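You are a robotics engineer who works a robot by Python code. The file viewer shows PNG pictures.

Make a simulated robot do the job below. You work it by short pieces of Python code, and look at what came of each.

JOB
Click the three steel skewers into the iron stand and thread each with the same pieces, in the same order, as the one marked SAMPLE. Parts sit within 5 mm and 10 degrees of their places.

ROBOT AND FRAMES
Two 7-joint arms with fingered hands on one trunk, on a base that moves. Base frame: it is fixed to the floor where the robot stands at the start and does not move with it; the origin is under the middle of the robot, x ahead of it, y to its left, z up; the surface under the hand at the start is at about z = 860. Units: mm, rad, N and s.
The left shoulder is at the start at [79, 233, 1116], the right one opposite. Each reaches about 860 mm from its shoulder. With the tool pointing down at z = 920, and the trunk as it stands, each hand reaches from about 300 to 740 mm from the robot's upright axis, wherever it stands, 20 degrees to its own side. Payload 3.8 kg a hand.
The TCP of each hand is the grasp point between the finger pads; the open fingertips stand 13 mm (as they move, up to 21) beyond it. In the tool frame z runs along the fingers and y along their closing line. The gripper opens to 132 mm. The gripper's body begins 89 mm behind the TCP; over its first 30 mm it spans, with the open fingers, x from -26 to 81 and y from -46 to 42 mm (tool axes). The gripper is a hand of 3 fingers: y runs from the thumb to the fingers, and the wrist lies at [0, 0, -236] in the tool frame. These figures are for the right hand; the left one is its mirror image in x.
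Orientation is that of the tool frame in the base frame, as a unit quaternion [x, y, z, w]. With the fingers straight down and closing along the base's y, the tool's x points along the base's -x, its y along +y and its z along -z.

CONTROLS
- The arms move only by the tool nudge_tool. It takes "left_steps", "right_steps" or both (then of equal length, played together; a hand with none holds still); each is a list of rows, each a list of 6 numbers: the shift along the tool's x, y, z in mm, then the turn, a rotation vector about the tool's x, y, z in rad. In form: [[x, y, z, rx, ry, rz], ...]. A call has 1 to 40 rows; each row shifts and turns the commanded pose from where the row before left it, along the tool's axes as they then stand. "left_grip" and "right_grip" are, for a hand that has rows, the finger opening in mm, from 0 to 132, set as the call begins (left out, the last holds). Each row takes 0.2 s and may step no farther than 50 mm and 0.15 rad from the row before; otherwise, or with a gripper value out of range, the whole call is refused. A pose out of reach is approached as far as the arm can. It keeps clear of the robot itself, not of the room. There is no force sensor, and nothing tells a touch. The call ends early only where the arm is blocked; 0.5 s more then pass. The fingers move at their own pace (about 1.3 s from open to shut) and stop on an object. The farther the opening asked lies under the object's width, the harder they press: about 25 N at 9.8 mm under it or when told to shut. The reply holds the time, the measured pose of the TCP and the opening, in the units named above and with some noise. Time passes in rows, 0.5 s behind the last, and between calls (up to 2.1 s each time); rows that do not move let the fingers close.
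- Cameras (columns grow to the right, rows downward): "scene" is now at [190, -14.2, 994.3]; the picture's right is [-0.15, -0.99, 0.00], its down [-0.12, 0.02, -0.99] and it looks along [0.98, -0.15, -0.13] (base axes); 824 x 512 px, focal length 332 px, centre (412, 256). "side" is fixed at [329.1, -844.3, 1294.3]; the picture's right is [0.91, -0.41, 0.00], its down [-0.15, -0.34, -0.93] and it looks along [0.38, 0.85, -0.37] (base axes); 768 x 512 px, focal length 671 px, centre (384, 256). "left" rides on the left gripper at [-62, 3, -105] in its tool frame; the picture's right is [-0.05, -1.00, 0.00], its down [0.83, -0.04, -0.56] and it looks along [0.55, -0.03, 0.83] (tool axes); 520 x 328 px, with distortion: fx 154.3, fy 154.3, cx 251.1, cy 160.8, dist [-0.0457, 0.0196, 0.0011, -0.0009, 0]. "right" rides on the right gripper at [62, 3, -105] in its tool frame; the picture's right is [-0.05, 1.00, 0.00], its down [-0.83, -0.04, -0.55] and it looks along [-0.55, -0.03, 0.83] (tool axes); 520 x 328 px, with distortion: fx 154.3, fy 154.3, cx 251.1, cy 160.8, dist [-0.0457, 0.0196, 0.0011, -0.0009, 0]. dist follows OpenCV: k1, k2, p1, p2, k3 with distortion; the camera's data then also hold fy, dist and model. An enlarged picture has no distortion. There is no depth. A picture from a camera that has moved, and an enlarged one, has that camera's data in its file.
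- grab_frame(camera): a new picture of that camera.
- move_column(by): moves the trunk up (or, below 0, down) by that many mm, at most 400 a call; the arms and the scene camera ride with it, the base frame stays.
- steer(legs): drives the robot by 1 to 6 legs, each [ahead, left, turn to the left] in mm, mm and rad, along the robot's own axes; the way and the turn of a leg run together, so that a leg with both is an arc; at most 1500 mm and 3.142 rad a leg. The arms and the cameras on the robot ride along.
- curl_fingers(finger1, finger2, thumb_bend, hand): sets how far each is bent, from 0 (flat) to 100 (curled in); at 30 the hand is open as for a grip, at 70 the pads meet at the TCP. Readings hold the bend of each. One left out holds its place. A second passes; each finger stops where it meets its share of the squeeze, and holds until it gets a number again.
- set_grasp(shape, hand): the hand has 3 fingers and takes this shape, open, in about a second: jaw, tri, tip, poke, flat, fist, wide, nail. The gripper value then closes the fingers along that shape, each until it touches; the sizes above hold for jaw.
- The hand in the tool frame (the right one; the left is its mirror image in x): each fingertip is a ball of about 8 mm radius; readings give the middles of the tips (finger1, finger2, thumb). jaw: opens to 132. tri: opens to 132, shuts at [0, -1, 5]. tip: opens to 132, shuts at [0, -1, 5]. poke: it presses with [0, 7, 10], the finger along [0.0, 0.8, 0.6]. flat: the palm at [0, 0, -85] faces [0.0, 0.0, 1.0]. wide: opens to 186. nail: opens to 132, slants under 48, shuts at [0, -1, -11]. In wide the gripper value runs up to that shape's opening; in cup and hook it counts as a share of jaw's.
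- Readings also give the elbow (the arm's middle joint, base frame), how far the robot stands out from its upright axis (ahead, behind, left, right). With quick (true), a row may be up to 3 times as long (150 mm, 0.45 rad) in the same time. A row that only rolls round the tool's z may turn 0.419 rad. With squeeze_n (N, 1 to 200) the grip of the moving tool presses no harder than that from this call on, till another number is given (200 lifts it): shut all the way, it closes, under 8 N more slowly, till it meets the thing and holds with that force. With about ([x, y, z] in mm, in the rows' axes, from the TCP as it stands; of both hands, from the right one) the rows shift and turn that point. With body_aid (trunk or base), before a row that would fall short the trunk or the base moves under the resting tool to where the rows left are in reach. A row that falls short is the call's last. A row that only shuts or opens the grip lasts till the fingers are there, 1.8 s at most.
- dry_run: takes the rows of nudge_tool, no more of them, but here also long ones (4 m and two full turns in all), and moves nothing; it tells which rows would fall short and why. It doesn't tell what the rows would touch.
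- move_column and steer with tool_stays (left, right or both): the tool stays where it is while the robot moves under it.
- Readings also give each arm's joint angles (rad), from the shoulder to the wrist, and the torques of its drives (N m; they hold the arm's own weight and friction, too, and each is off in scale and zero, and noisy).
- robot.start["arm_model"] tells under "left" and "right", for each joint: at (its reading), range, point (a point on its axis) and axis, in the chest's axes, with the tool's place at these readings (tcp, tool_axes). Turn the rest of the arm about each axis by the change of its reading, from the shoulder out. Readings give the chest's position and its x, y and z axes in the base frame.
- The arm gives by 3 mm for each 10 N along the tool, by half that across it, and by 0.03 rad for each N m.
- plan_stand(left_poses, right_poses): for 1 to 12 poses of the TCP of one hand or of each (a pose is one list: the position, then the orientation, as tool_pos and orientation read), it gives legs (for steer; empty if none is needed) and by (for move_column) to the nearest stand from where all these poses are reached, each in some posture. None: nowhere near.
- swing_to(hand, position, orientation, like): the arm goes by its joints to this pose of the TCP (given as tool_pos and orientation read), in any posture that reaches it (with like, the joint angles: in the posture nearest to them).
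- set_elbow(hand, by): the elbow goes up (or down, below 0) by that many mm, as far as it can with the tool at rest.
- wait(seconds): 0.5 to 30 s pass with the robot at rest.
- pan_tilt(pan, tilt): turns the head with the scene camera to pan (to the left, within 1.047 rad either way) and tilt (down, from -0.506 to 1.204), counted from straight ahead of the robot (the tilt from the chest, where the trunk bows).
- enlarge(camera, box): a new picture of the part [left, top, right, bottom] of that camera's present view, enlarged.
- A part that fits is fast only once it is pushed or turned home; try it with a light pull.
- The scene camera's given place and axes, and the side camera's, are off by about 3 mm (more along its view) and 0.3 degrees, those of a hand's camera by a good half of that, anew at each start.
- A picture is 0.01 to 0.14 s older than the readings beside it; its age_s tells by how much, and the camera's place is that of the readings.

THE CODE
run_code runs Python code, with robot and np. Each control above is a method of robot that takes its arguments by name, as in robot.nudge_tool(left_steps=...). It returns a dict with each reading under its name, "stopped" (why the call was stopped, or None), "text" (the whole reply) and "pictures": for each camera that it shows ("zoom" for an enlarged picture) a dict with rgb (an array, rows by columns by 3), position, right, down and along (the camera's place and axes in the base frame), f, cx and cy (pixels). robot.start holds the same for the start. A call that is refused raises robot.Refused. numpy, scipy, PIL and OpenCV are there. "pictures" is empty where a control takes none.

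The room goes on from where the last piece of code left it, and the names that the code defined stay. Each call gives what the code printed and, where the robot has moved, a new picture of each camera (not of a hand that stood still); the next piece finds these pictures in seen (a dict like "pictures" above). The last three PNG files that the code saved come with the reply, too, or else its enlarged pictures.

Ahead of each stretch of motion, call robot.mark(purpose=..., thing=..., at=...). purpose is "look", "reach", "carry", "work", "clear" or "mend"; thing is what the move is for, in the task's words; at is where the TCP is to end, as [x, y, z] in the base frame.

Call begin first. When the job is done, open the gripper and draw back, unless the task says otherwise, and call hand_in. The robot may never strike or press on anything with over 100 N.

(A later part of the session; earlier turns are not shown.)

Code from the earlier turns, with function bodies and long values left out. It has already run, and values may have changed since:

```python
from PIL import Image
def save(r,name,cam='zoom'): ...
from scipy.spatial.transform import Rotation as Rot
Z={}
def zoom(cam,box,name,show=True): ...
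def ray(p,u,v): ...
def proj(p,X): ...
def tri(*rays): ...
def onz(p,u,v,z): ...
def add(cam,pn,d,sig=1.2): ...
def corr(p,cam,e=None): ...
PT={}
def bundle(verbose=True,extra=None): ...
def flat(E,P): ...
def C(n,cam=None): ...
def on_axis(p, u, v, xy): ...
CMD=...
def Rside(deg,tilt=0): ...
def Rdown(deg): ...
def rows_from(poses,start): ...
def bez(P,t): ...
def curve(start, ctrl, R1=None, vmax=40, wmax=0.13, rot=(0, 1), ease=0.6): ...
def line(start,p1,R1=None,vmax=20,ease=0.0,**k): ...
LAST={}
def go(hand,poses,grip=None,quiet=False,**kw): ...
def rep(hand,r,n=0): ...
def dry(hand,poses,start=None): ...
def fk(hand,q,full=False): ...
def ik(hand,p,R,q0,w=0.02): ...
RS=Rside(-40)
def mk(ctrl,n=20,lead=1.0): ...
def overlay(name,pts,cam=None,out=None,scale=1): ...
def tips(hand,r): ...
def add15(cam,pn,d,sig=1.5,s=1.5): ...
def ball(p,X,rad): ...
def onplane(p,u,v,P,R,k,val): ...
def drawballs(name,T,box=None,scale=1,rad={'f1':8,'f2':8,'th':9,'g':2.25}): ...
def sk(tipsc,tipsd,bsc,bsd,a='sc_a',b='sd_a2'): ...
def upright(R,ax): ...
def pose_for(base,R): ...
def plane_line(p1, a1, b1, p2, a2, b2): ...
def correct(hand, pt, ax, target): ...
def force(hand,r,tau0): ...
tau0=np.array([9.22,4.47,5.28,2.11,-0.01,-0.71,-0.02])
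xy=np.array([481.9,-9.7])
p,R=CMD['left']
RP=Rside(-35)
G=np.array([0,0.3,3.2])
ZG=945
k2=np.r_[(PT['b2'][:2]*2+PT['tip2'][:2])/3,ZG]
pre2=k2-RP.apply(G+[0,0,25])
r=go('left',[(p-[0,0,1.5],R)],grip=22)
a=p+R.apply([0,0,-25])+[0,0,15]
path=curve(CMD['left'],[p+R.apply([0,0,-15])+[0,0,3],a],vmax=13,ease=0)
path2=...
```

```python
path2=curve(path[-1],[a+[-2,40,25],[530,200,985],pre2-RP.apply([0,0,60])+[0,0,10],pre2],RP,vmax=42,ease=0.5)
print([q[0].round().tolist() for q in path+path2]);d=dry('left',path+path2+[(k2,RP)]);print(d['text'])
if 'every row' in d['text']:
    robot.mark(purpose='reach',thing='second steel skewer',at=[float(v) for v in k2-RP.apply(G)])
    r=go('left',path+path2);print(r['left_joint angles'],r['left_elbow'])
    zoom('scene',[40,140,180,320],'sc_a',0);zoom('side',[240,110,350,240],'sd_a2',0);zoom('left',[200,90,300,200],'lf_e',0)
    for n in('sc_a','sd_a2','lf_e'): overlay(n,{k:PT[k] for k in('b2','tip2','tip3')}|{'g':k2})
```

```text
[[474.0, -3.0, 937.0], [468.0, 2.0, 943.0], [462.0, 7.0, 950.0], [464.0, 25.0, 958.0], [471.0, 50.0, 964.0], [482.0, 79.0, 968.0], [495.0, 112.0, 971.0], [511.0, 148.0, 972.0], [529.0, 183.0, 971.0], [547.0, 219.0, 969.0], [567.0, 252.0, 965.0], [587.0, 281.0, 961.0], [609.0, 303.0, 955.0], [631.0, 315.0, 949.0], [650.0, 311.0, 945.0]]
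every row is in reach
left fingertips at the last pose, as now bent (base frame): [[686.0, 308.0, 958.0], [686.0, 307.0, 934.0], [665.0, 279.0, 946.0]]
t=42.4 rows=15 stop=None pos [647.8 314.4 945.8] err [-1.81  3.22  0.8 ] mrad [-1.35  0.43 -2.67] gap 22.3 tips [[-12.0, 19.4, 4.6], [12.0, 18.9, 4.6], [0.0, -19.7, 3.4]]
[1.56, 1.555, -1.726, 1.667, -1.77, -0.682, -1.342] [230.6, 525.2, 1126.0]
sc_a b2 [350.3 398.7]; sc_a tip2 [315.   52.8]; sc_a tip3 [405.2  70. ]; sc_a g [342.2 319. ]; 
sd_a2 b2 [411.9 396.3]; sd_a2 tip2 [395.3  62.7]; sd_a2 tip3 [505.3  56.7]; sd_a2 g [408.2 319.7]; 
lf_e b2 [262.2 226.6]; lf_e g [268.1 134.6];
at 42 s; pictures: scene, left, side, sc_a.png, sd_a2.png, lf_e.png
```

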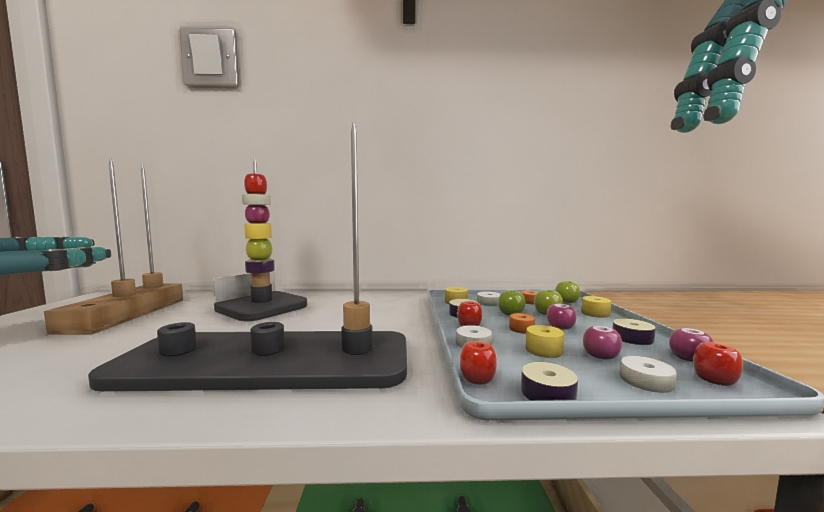

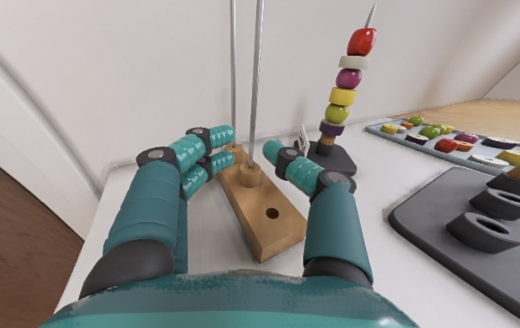

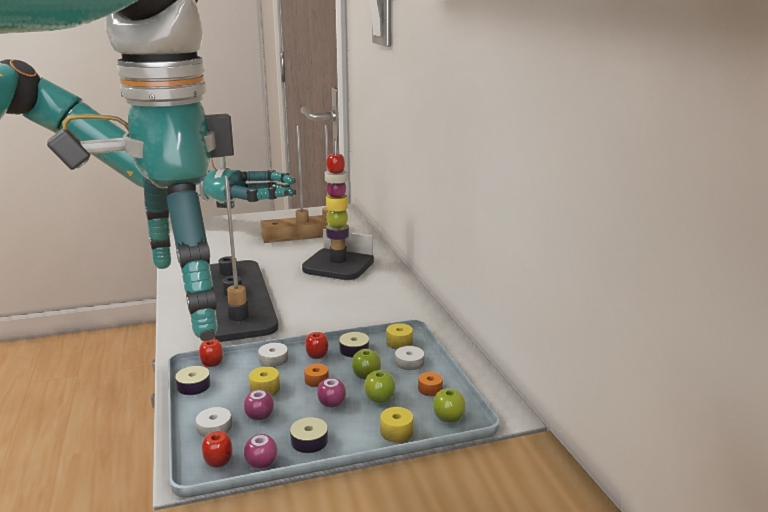

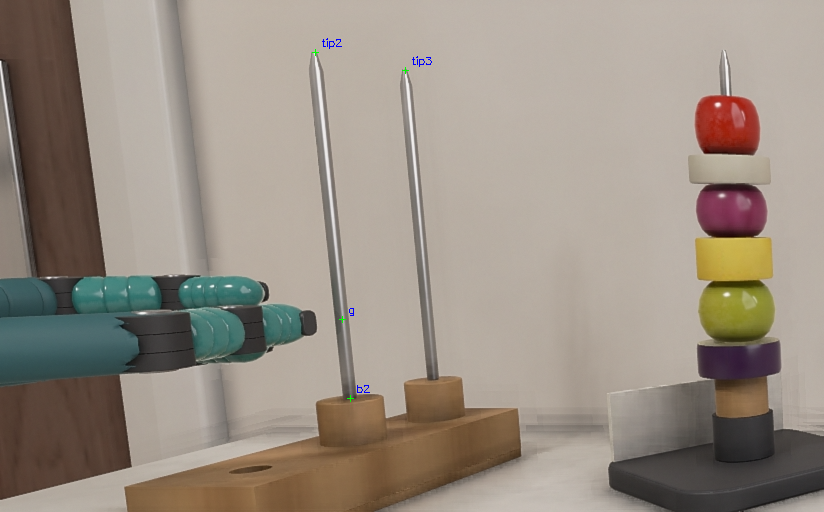

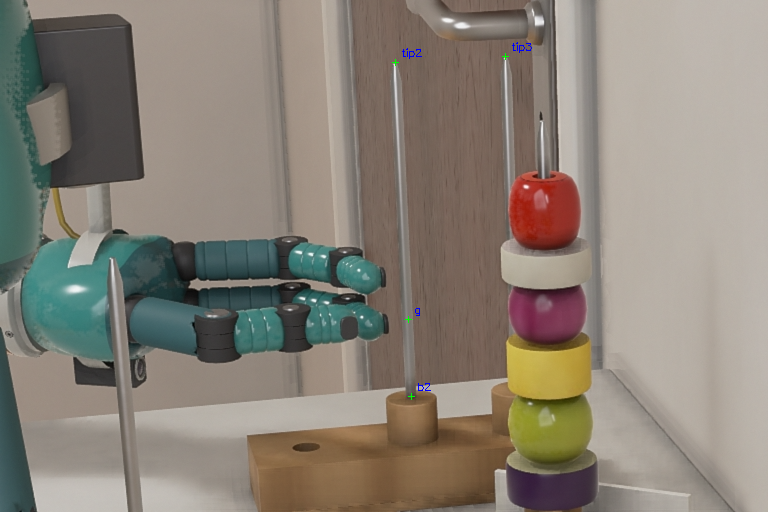

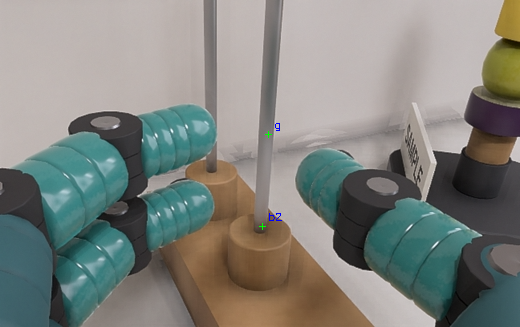

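```python
def meas(hand,r=None):
    r=r or LAST['r'];return np.array(r[hand+'_tool_pos']),Rot.from_quat(r[hand+'_orientation'])
ZG=931;k2[2]=ZG;G=np.array([0,0.0,3.2])
tgt=k2-RP.apply(G)
path=curve(CMD['left'],[tgt-RP.apply([0,0,12]),tgt+RP.apply([0,0,0.5])],vmax=11,ease=0.7);path+=[path[-1]]
r=go('left',path)
pm,Rm=meas('left');g=Rm.inv().apply(k2-pm);print('rod in tool',g)
zoom('scene',[85,225,155,290],'sc_c',0);zoom('side',[270,170,330,220],'sd_c',0);zoom('left',[200,110,300,190],'lf_e',0)
T={**tips('left',r),'g':k2+[0,0,24]}
drawballs('sd_c',T,(200,60,620,460),2);drawballs('sc_c',T,(200,60,720,460),2);drawballs('lf_e',T,None,2)
```

```text
t=43.8 rows=5 stop=None pos [670.  297.9 932.7] err [-0.67  1.1   1.7 ] mrad [-1.77 -0.92  0.46] gap 22.3 tips [[-12.0, 19.4, 4.6], [12.0, 18.9, 4.6], [0.0, -19.7, 3.4]]
rod in tool [ 1.71 -0.52  3.88]
at 44 s; pictures: scene, left, side, sd_c_b.png, sc_c_b.png, lf_e_b.png
```

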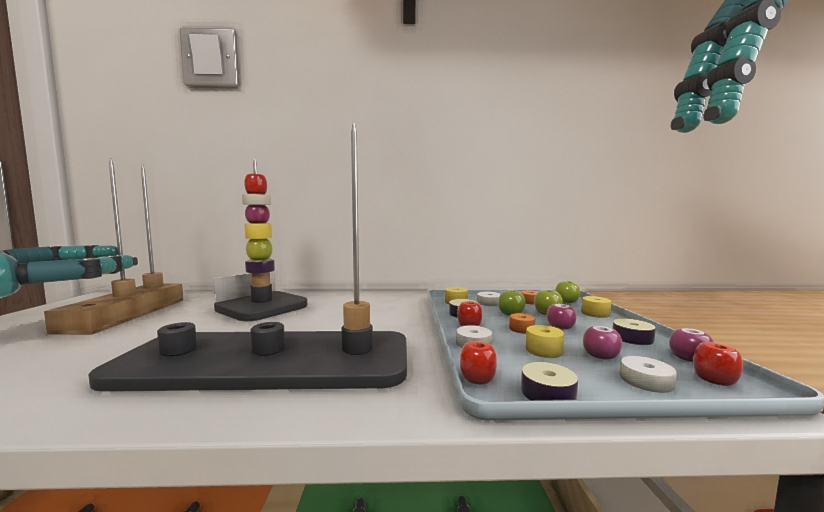

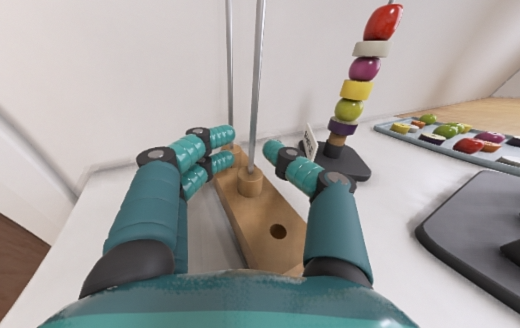

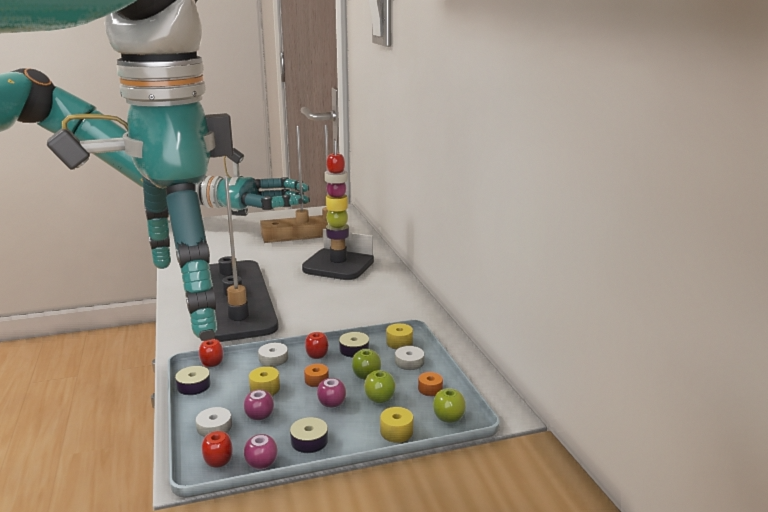

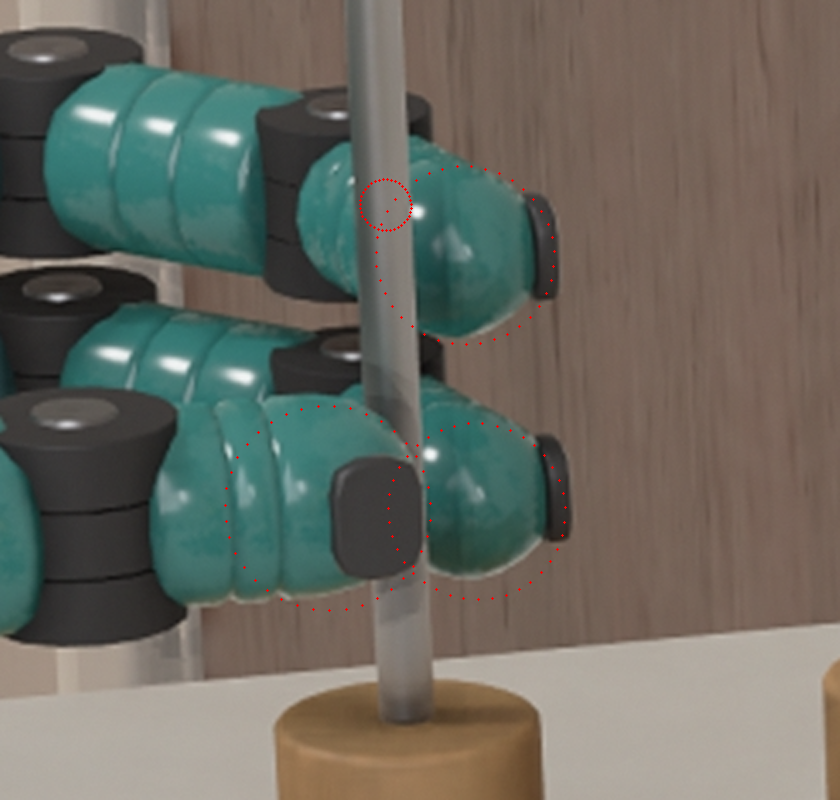

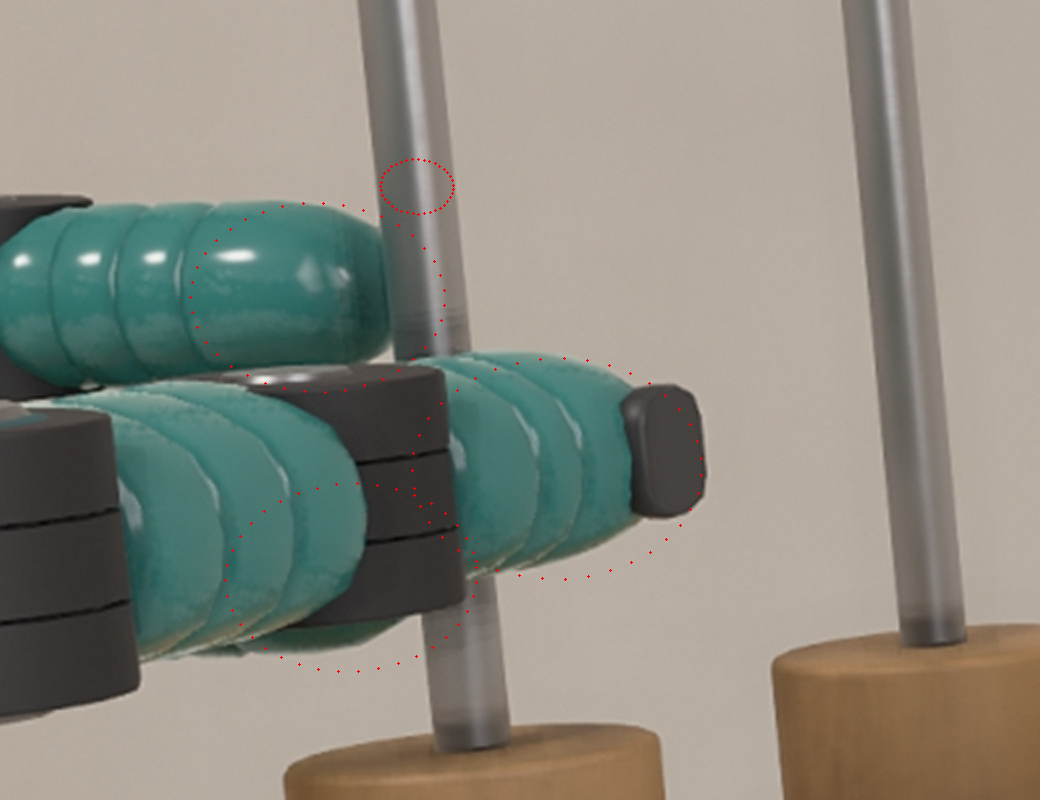

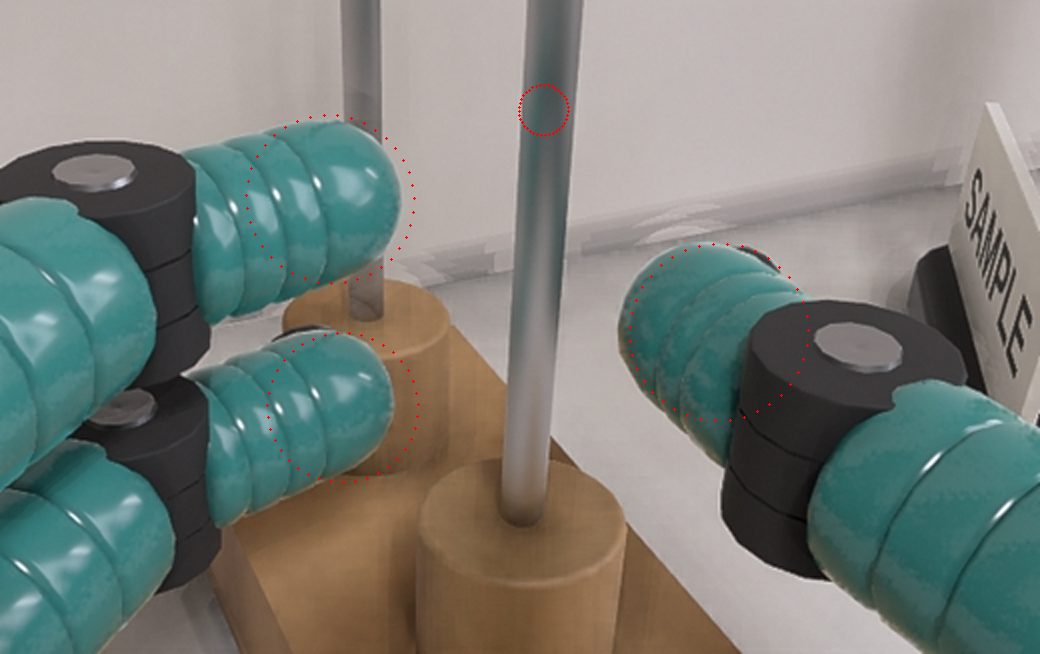

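```python
p,R=CMD['left'];p2=p+R.apply([0,-2.2,0.6])
r=go('left',[(p2,R)]*7,grip=1.0,squeeze_n=7)
pm,Rm=meas('left');print('rod in tool',Rm.inv().apply(k2-pm),r['left_bend'])
zoom('left',[200,110,300,190],'lf_e0',0)
robot.mark(purpose='carry',thing='second steel skewer',at=[490.,71.,938.])
r=go('left',line(CMD['left'],p2+[0,0,12],vmax=4.1));print(r['left_bend'])
zoom('scene',[40,130,180,320],'sc_a');zoom('side',[240,105,350,240],'sd_a2');zoom('left',[200,110,300,190],'lf_e',0)
Image.fromarray(np.hstack([Z['lf_e0']['rgb'],Z['lf_e']['rgb']])).save('cmp.png')
```

```text
t=45.3 rows=7 stop=None pos [670.8 296.6 932.9] err [0.9  1.95 1.9 ] mrad [-1.77 -0.92  0.46] gap 1.0 tips [[-11.5, 7.7, 5.1], [11.3, 8.4, 4.8], [-0.2, -8.7, 4.0]]
rod in tool [1.9  0.09 2.48] [70.0, 70.0, 69.0]
t=46.2 rows=3 stop=None pos [669.1 296.7 943. ] err [-0.8   2.05  0.  ] mrad [-0.   -0.   -1.32] gap 0.6 tips [[-11.5, 7.7, 5.1], [11.3, 8.4, 4.8], [-0.2, -8.7, 4.0]]
[70.0, 70.0, 69.0]
at 46 s; pictures: scene, left, side, sc_a.png, sd_a2.png, cmp.png
```

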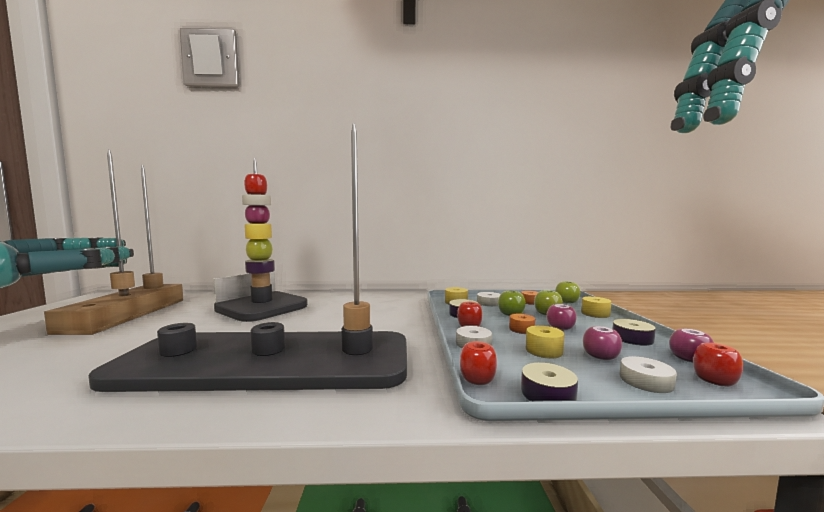

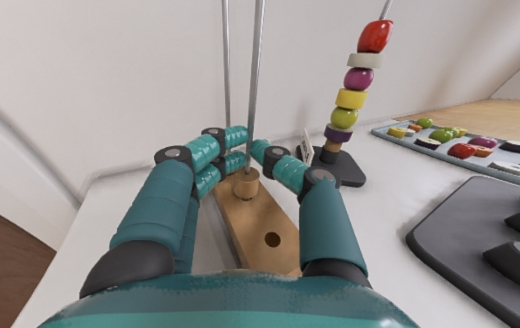

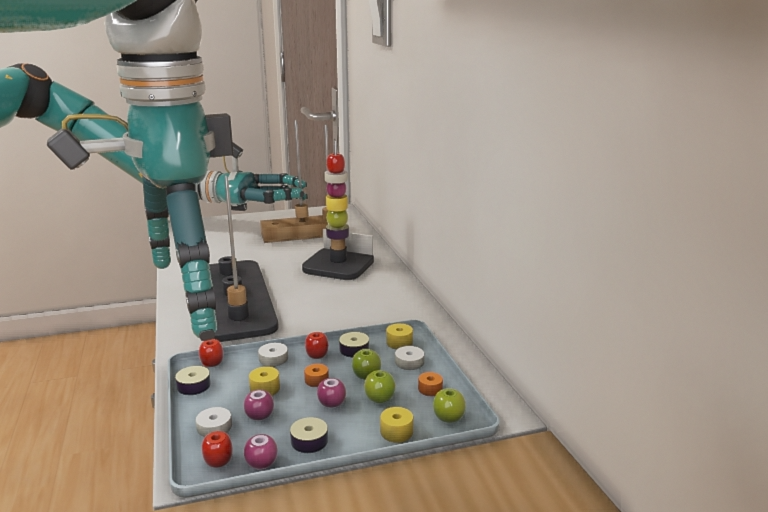

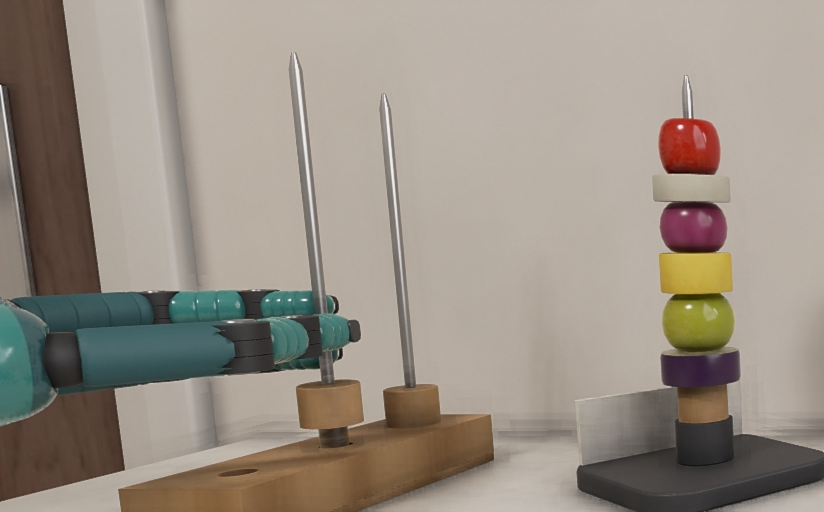

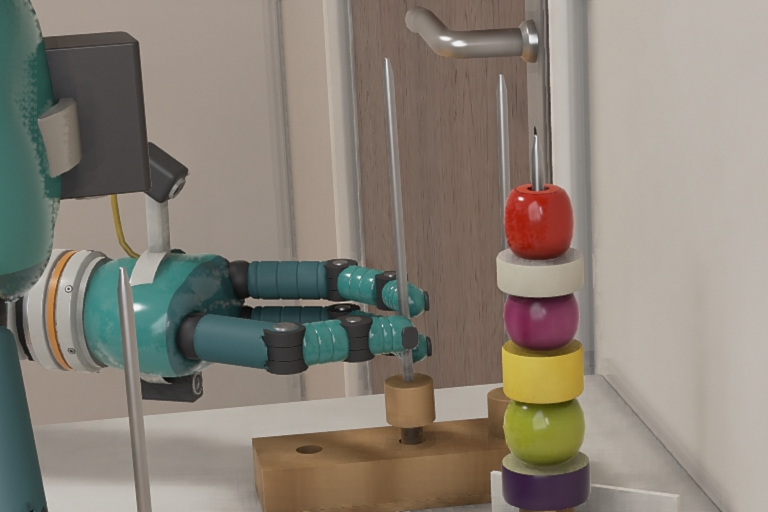

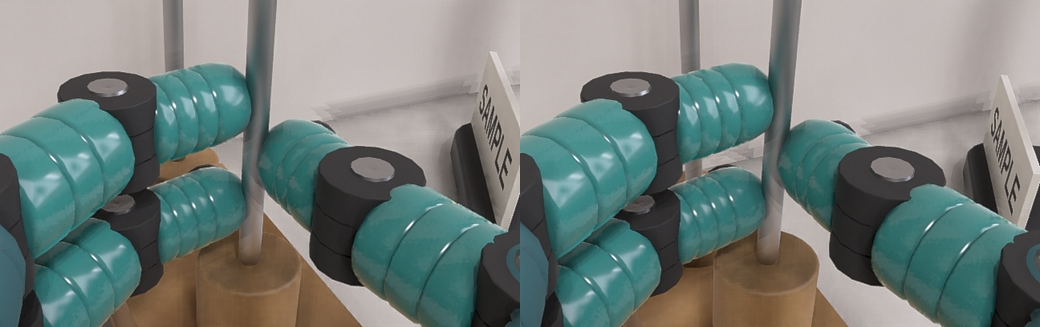

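```python
tp,bs=sk((293.5,52),(387,58),(327,382),(408.5,379))
pm,Rm=meas('left');AX=Rm.inv().apply((tp-bs)/np.linalg.norm(tp-bs));BS=Rm.inv().apply(bs-pm)
R3=upright(RS,AX);hov=pose_for(PT['s2']+[0,0,38+9],R3)
p,R=CMD['left']
path=line(CMD['left'],p+[0,0,14],vmax=7.1)
path+=curve(path[-1],[p+[0,0,55],p+[-60,-40,50],hov+[20,45,30],hov],R3,vmax=35);path+=[path[-1]]
print(len(path),hov,[q[0].round().tolist() for q in path])
d=dry('left',path+[(hov-[0,0,50],R3)]);print(d['text'])
if 'every row' in d['text']:
    r=go('left',path)
    print(r['left_joint angles'],r['left_elbow'],r['chest position'])
    zoom('scene',[200,70,330,360],'sc_a');zoom('side',[170,140,300,320],'sd_a2');zoom('scene',[222,275,312,345],'sc_b',0);zoom('side',[200,235,265,305],'sd_b',0)
    Image.fromarray(np.hstack([Z['sc_b']['rgb'][:,200:650],Z['sd_b']['rgb'][:,200:600]])).save('cmp.png')
```

```text
tip [ 669.33  293.6  1074.79] base [672.26 295.94 919.07] len 155.8 axis mrad [-18.8  -15.05] | tool: base [23.93  1.19  3.02] at x=0 [0.   0.64 2.86] 0.30644751305244383 0.409585325409539
15 [490.14  69.7  965.29] [[670.0, 295.0, 950.0], [670.0, 295.0, 957.0], [667.0, 292.0, 970.0], [654.0, 282.0, 981.0], [636.0, 265.0, 987.0], [616.0, 244.0, 990.0], [595.0, 220.0, 991.0], [574.0, 194.0, 990.0], [554.0, 168.0, 989.0], [535.0, 143.0, 986.0], [519.0, 119.0, 982.0], [506.0, 98.0, 977.0], [496.0, 81.0, 971.0], [490.0, 70.0, 965.0], [490.0, 70.0, 965.0]]
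every row is in reach
left fingertips at the last pose, as now bent (base frame): [[499.0, 74.0, 928.0], [498.0, 74.0, 904.0], [487.0, 61.0, 917.0]]
t=49.4 rows=15 stop=None pos [489.8  70.5 965.3] err [-0.34  0.8   0.01] mrad [ 1.79 -2.26 -0.38] gap 0.9 tips [[-12.0, 8.1, 5.6], [11.3, 8.4, 4.8], [-0.2, -8.7, 4.0]]
[1.637, 1.337, -1.77, 2.438, -0.82, -0.956, -2.566] [286.1, 486.2, 1109.8] [33.3, 0.0, 1102.1]
at 49 s; pictures: scene, left, side, sc_a.png, sd_a2.png, cmp.png
```

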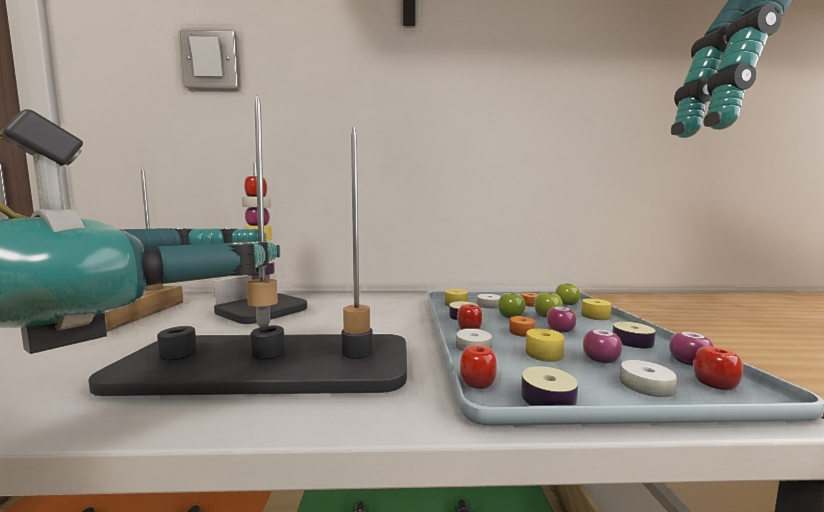

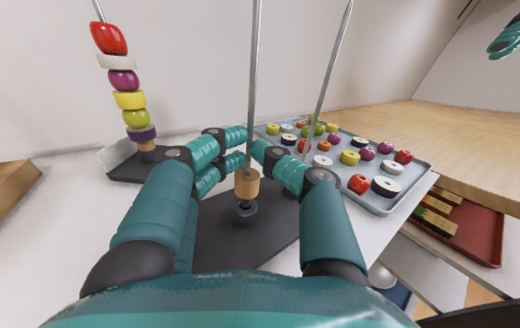

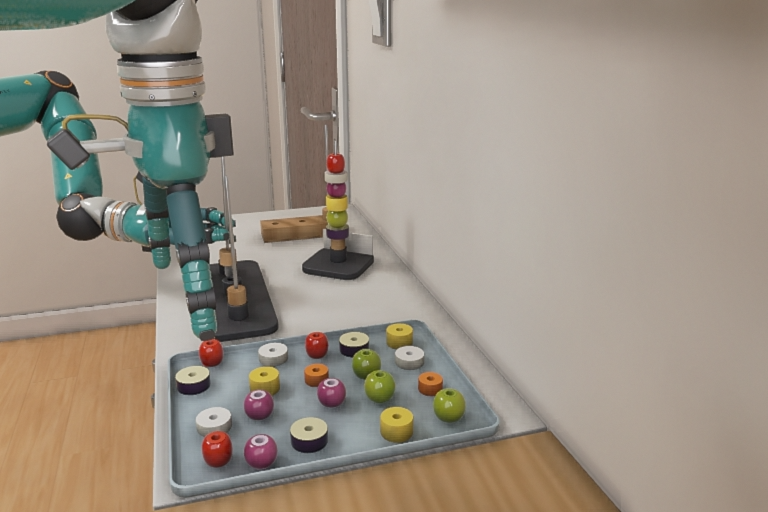

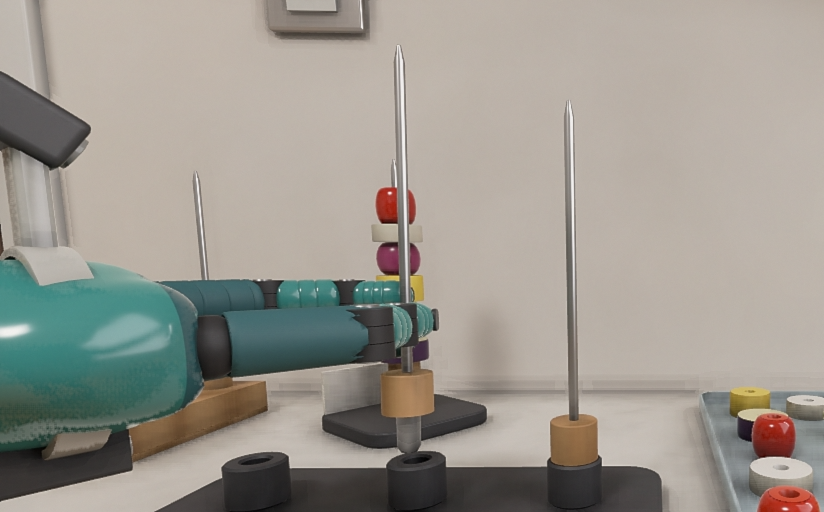

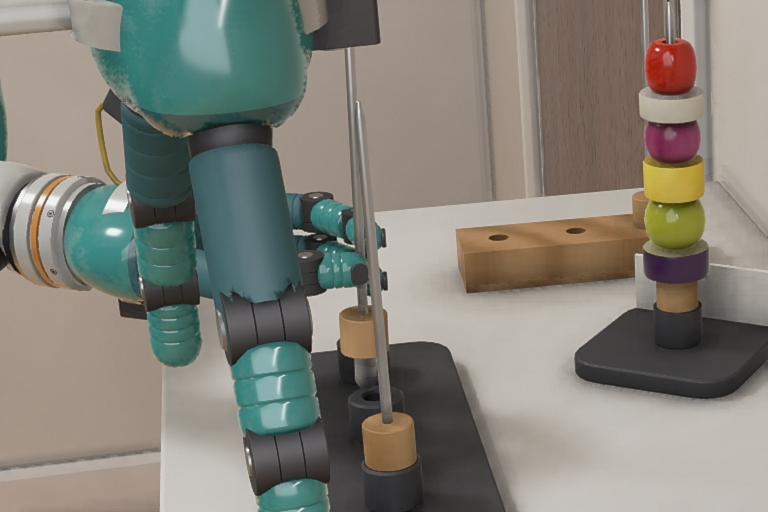

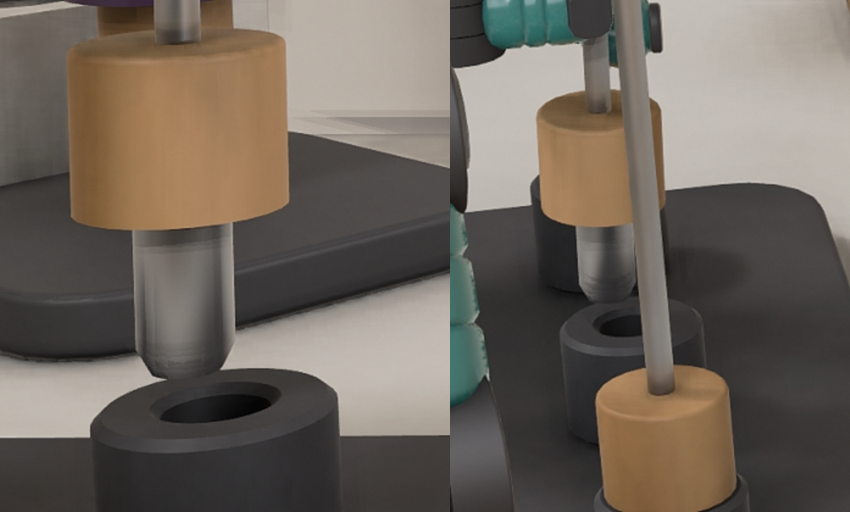

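```python
sock,e=tri(ray(C('sc_b'),416,403),ray(C('sd_b'),382,320));print('sock',sock,e,PT['s2'])
peg,e=tri(ray(C('sc_b'),385,371),ray(C('sd_b'),357,295));print('peg',peg,e)
L=plane_line(C('sc_a'),(399,50),(407.5,370),C('sd_a2'),(350,52),(363,312))
print(L(1090),L(940),L(900))
p1,R1=correct('left',peg,L(1100)-L(900),sock+[0,0,3])
r=go('left',line(CMD['left'],p1,R1,vmax=3.5)+[(p1,R1)])
zoom('scene',[222,275,312,345],'sc_b',0);zoom('side',[200,235,265,305],'sd_b',0)
Image.fromarray(np.hstack([Z['sc_b']['rgb'][:,200:650],Z['sd_b']['rgb'][:,200:600]])).save('cmp.png')
```

```text
sock [492.97  68.62 894.62] [0.2563736979275057, 0.25637369792747805] [492.74  68.35 894.32]
peg [488.94  70.83 900.06] [0.15076860708468087, 0.15076860708434817]
[ 497.05   68.04 1090.  ] [490.71  69.97 940.  ] [489.02  70.48 900.  ]
t=50.1 rows=2 stop=None pos [491.7  69.6 963.2] err [0.28 1.28 0.35] mrad [ 0.42 -3.06  1.41] gap 0.9 tips [[-12.0, 8.1, 5.6], [11.3, 8.4, 4.8], [-0.2, -8.7, 4.0]]
at 50 s; pictures: scene, left, side, cmp.png
```

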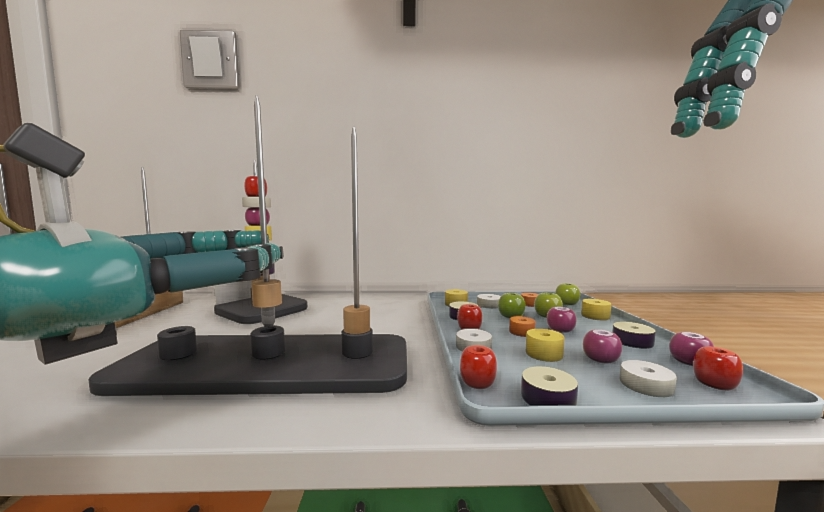

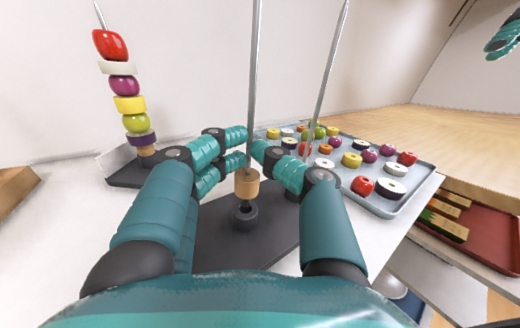

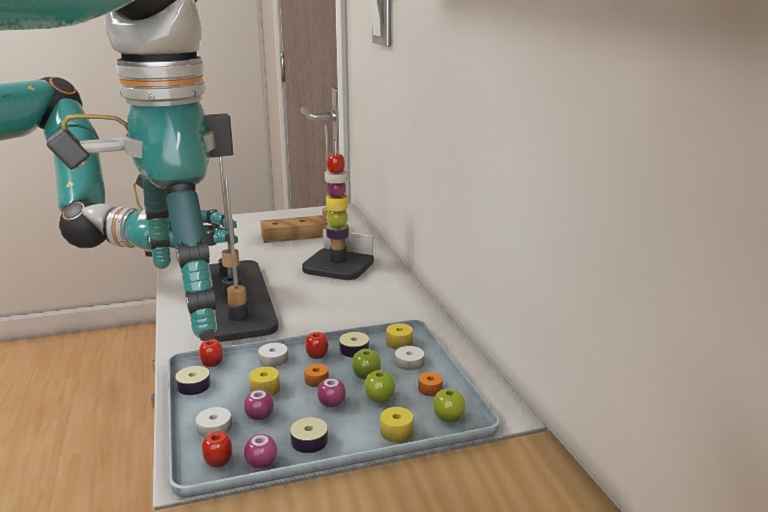

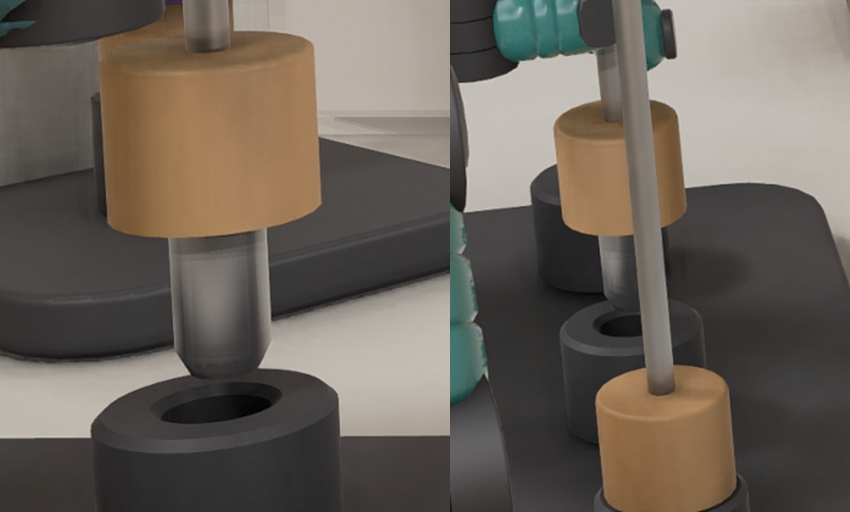

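```python
def press_home(dxy,thing,box):
    p,R=CMD['left'];xy=p[:2]+dxy
    robot.mark(purpose='work',thing=thing,at=[float(xy[0]),float(xy[1]),931.])
    path=line(CMD['left'],np.r_[xy,950],vmax=4.5);path+=line(path[-1],np.r_[xy,920],vmax=6.1)
    r=go('left',path);print(r['left_joint torques'],r['left_bend']);z0=r['left_tool_pos'][2]
    a=zoom('side',box,'sd_b0',0)['rgb']
    r=go('left',line(CMD['left'],np.r_[xy,z0+3.5],vmax=5));print(r['left_joint torques'],r['left_bend'])
    b=zoom('side',box,'sd_b',0)['rgb']
    Image.fromarray(np.hstack([a[:,200:600],b[:,200:600]])).save('cmp.png')
press_home([0.2,0.7],'second steel skewer',[200,235,265,305])
zoom('scene',[212,255,322,350],'sc_b')
```

```text
t=52.0 rows=8 stop=None pos [492.   69.  930.8] err [ 0.38 -0.02 10.8 ] mrad [ -6.86 -22.93   4.73] gap 2.3 tips [[-11.8, 8.3, 5.2], [11.3, 8.4, 4.8], [-0.2, -8.7, 4.0]]
[3.39, 3.59, -2.05, 0.79, 1.36, 2.71, 0.06] [70.0, 70.0, 69.0]
t=53.1 rows=3 stop=None pos [491.7  69.5 933.3] err [ 0.08  0.48 -1.  ] mrad [ 1.9   0.88 -1.77] gap 1.4 tips [[-11.8, 8.3, 5.2], [11.3, 8.4, 4.8], [0.5, -9.6, 3.8]]
[12.45, 6.1, 10.01, 3.75, -1.19, -1.84, 0.02] [70.0, 70.0, 70.0]
at 53 s; pictures: scene, left, side, cmp.png, sc_b.png
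```

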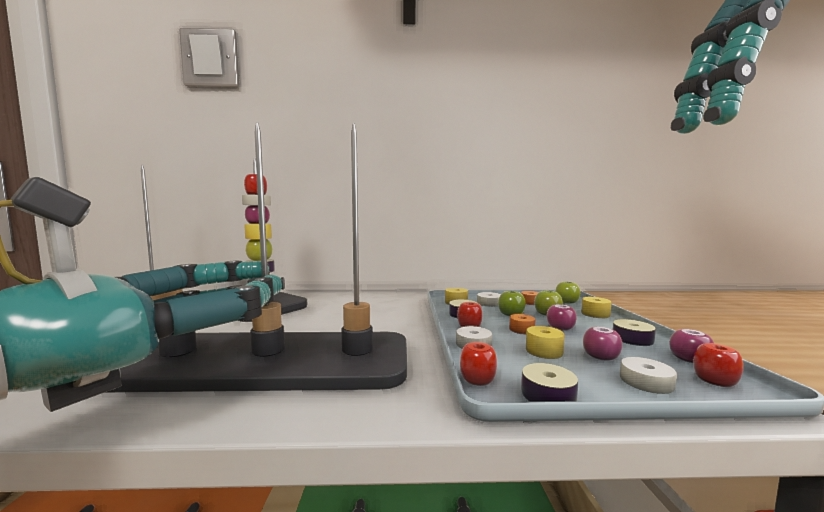

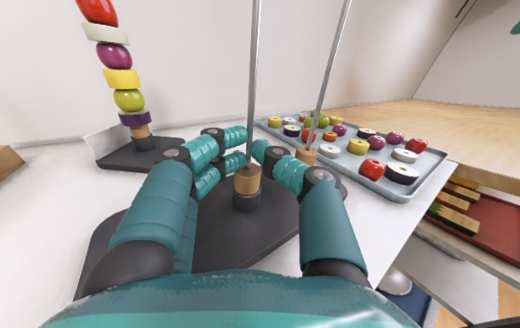

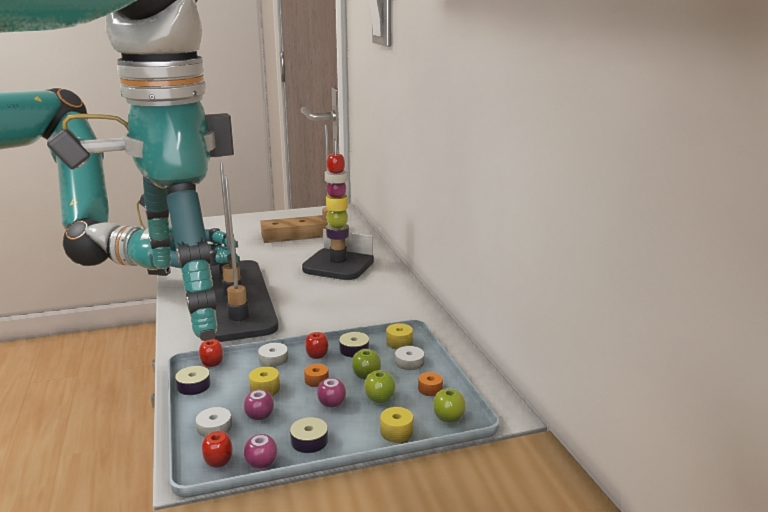

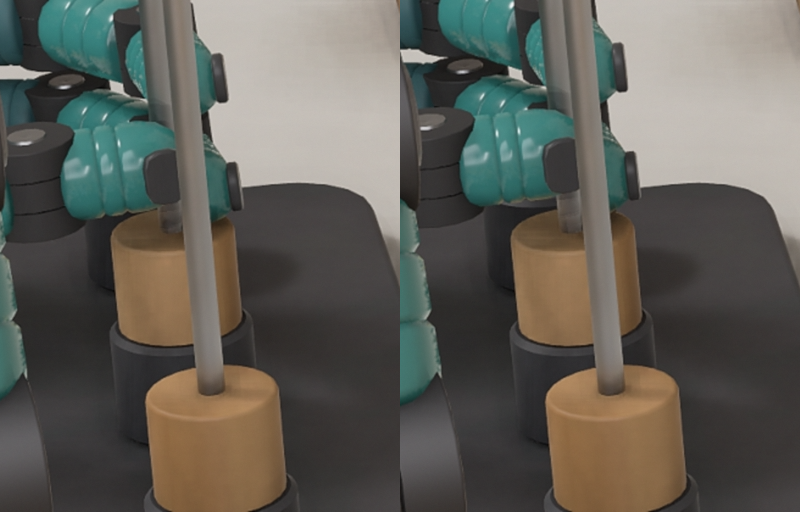

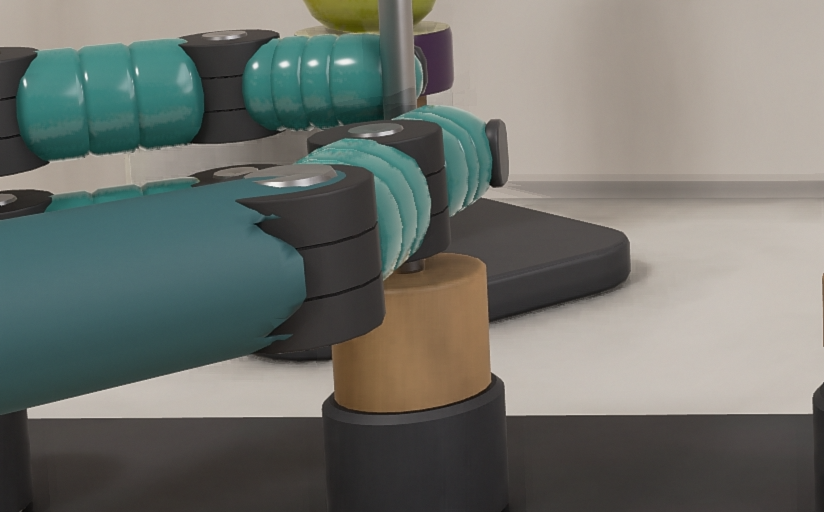

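```python
p,R=CMD['left']
robot.mark(purpose='clear',thing='second steel skewer',at=[float(v) for v in p+R.apply([0,0,-25])+[0,0,15]])
r=go('left',[(p-[0,0,1.5],R)]*2,grip=22)
k3=np.r_[PT['tip3'][:2],931]
pre3=k3-RP.apply(G+[0,0,25])+[0,0,8]
a=p+R.apply([0,0,-25])+[0,0,15]
path=curve(CMD['left'],[p+R.apply([0,0,-15])+[0,0,3],a],vmax=13,ease=0)
path2=curve(path[-1],[a+[-2,35,25],[560,240,985],pre3-RP.apply([0,0,60])+[0,0,10],pre3],RP,vmax=42,ease=0.5)
tgt=k3-RP.apply(G+[0,1.5,0])
path3=curve(path2[-1],[tgt-RP.apply([0,0,12]),tgt+RP.apply([0,0,0.8])],vmax=11,ease=0.7);path3+=[path3[-1]]
print([q[0].round().tolist() for q in path+path2+path3]);d=dry('left',path+path2+path3);print(d['text'])
if 'every row' in d['text']:
    robot.mark(purpose='reach',thing='third steel skewer',at=[float(v) for v in tgt])
    r=go('left',path+path2+path3);print(r['left_joint angles'],r['left_elbow'])
    pm,Rm=meas('left');g=Rm.inv().apply(k3-pm);print('rod in tool',g)
    zoom('scene',[115,225,185,290],'sc_c',0);zoom('side',[295,168,355,218],'sd_c',0);zoom('left',[200,110,300,190],'lf_e',0)
    T={**tips('left',r),'g':k3+[0,0,24]}
    drawballs('sd_c',T,(200,60,620,460),2);drawballs('sc_c',T,(200,60,720,460),2);drawballs('lf_e',T,None,2)
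```

```text
t=54.1 rows=2 stop=None pos [491.5  69.2 936. ] err [-0.12  0.18  3.2 ] mrad [-0.07 -4.41  0.94] gap 19.5 tips [[-11.3, 18.0, 4.4], [12.4, 18.2, 5.2], [0.0, -18.7, 4.4]]
[[484.0, 75.0, 936.0], [478.0, 80.0, 942.0], [472.0, 85.0, 948.0], [476.0, 102.0, 957.0], [487.0, 125.0, 963.0], [504.0, 152.0, 968.0], [525.0, 182.0, 969.0], [549.0, 212.0, 969.0], [574.0, 241.0, 967.0], [601.0, 267.0, 962.0], [629.0, 290.0, 957.0], [656.0, 305.0, 950.0], [681.0, 310.0, 943.0], [699.0, 304.0, 939.0], [703.0, 301.0, 937.0], [709.0, 296.0, 933.0], [715.0, 291.0, 931.0], [720.0, 288.0, 931.0], [720.0, 288.0, 931.0]]
every row is in reach
left fingertips at the last pose, as now bent (base frame): [[733.0, 301.0, 944.0], [733.0, 301.0, 920.0], [711.0, 271.0, 932.0]]
t=58.1 rows=19 stop=None pos [718.6 288.1 933.4] err [-0.93  0.43  2.4 ] mrad [-3.55 -1.85 -4.02] gap 21.0 tips [[-11.9, 18.4, 6.7], [12.2, 18.7, 4.1], [-0.3, -19.8, 3.9]]
[1.604, 1.328, -1.735, 1.386, -1.799, -0.663, -1.236] [284.2, 486.3, 1102.2]
rod in tool [2.41 1.7  3.4 ]
at 58 s; pictures: scene, left, side, sd_c_b.png, sc_c_b.png, lf_e_b.png
```

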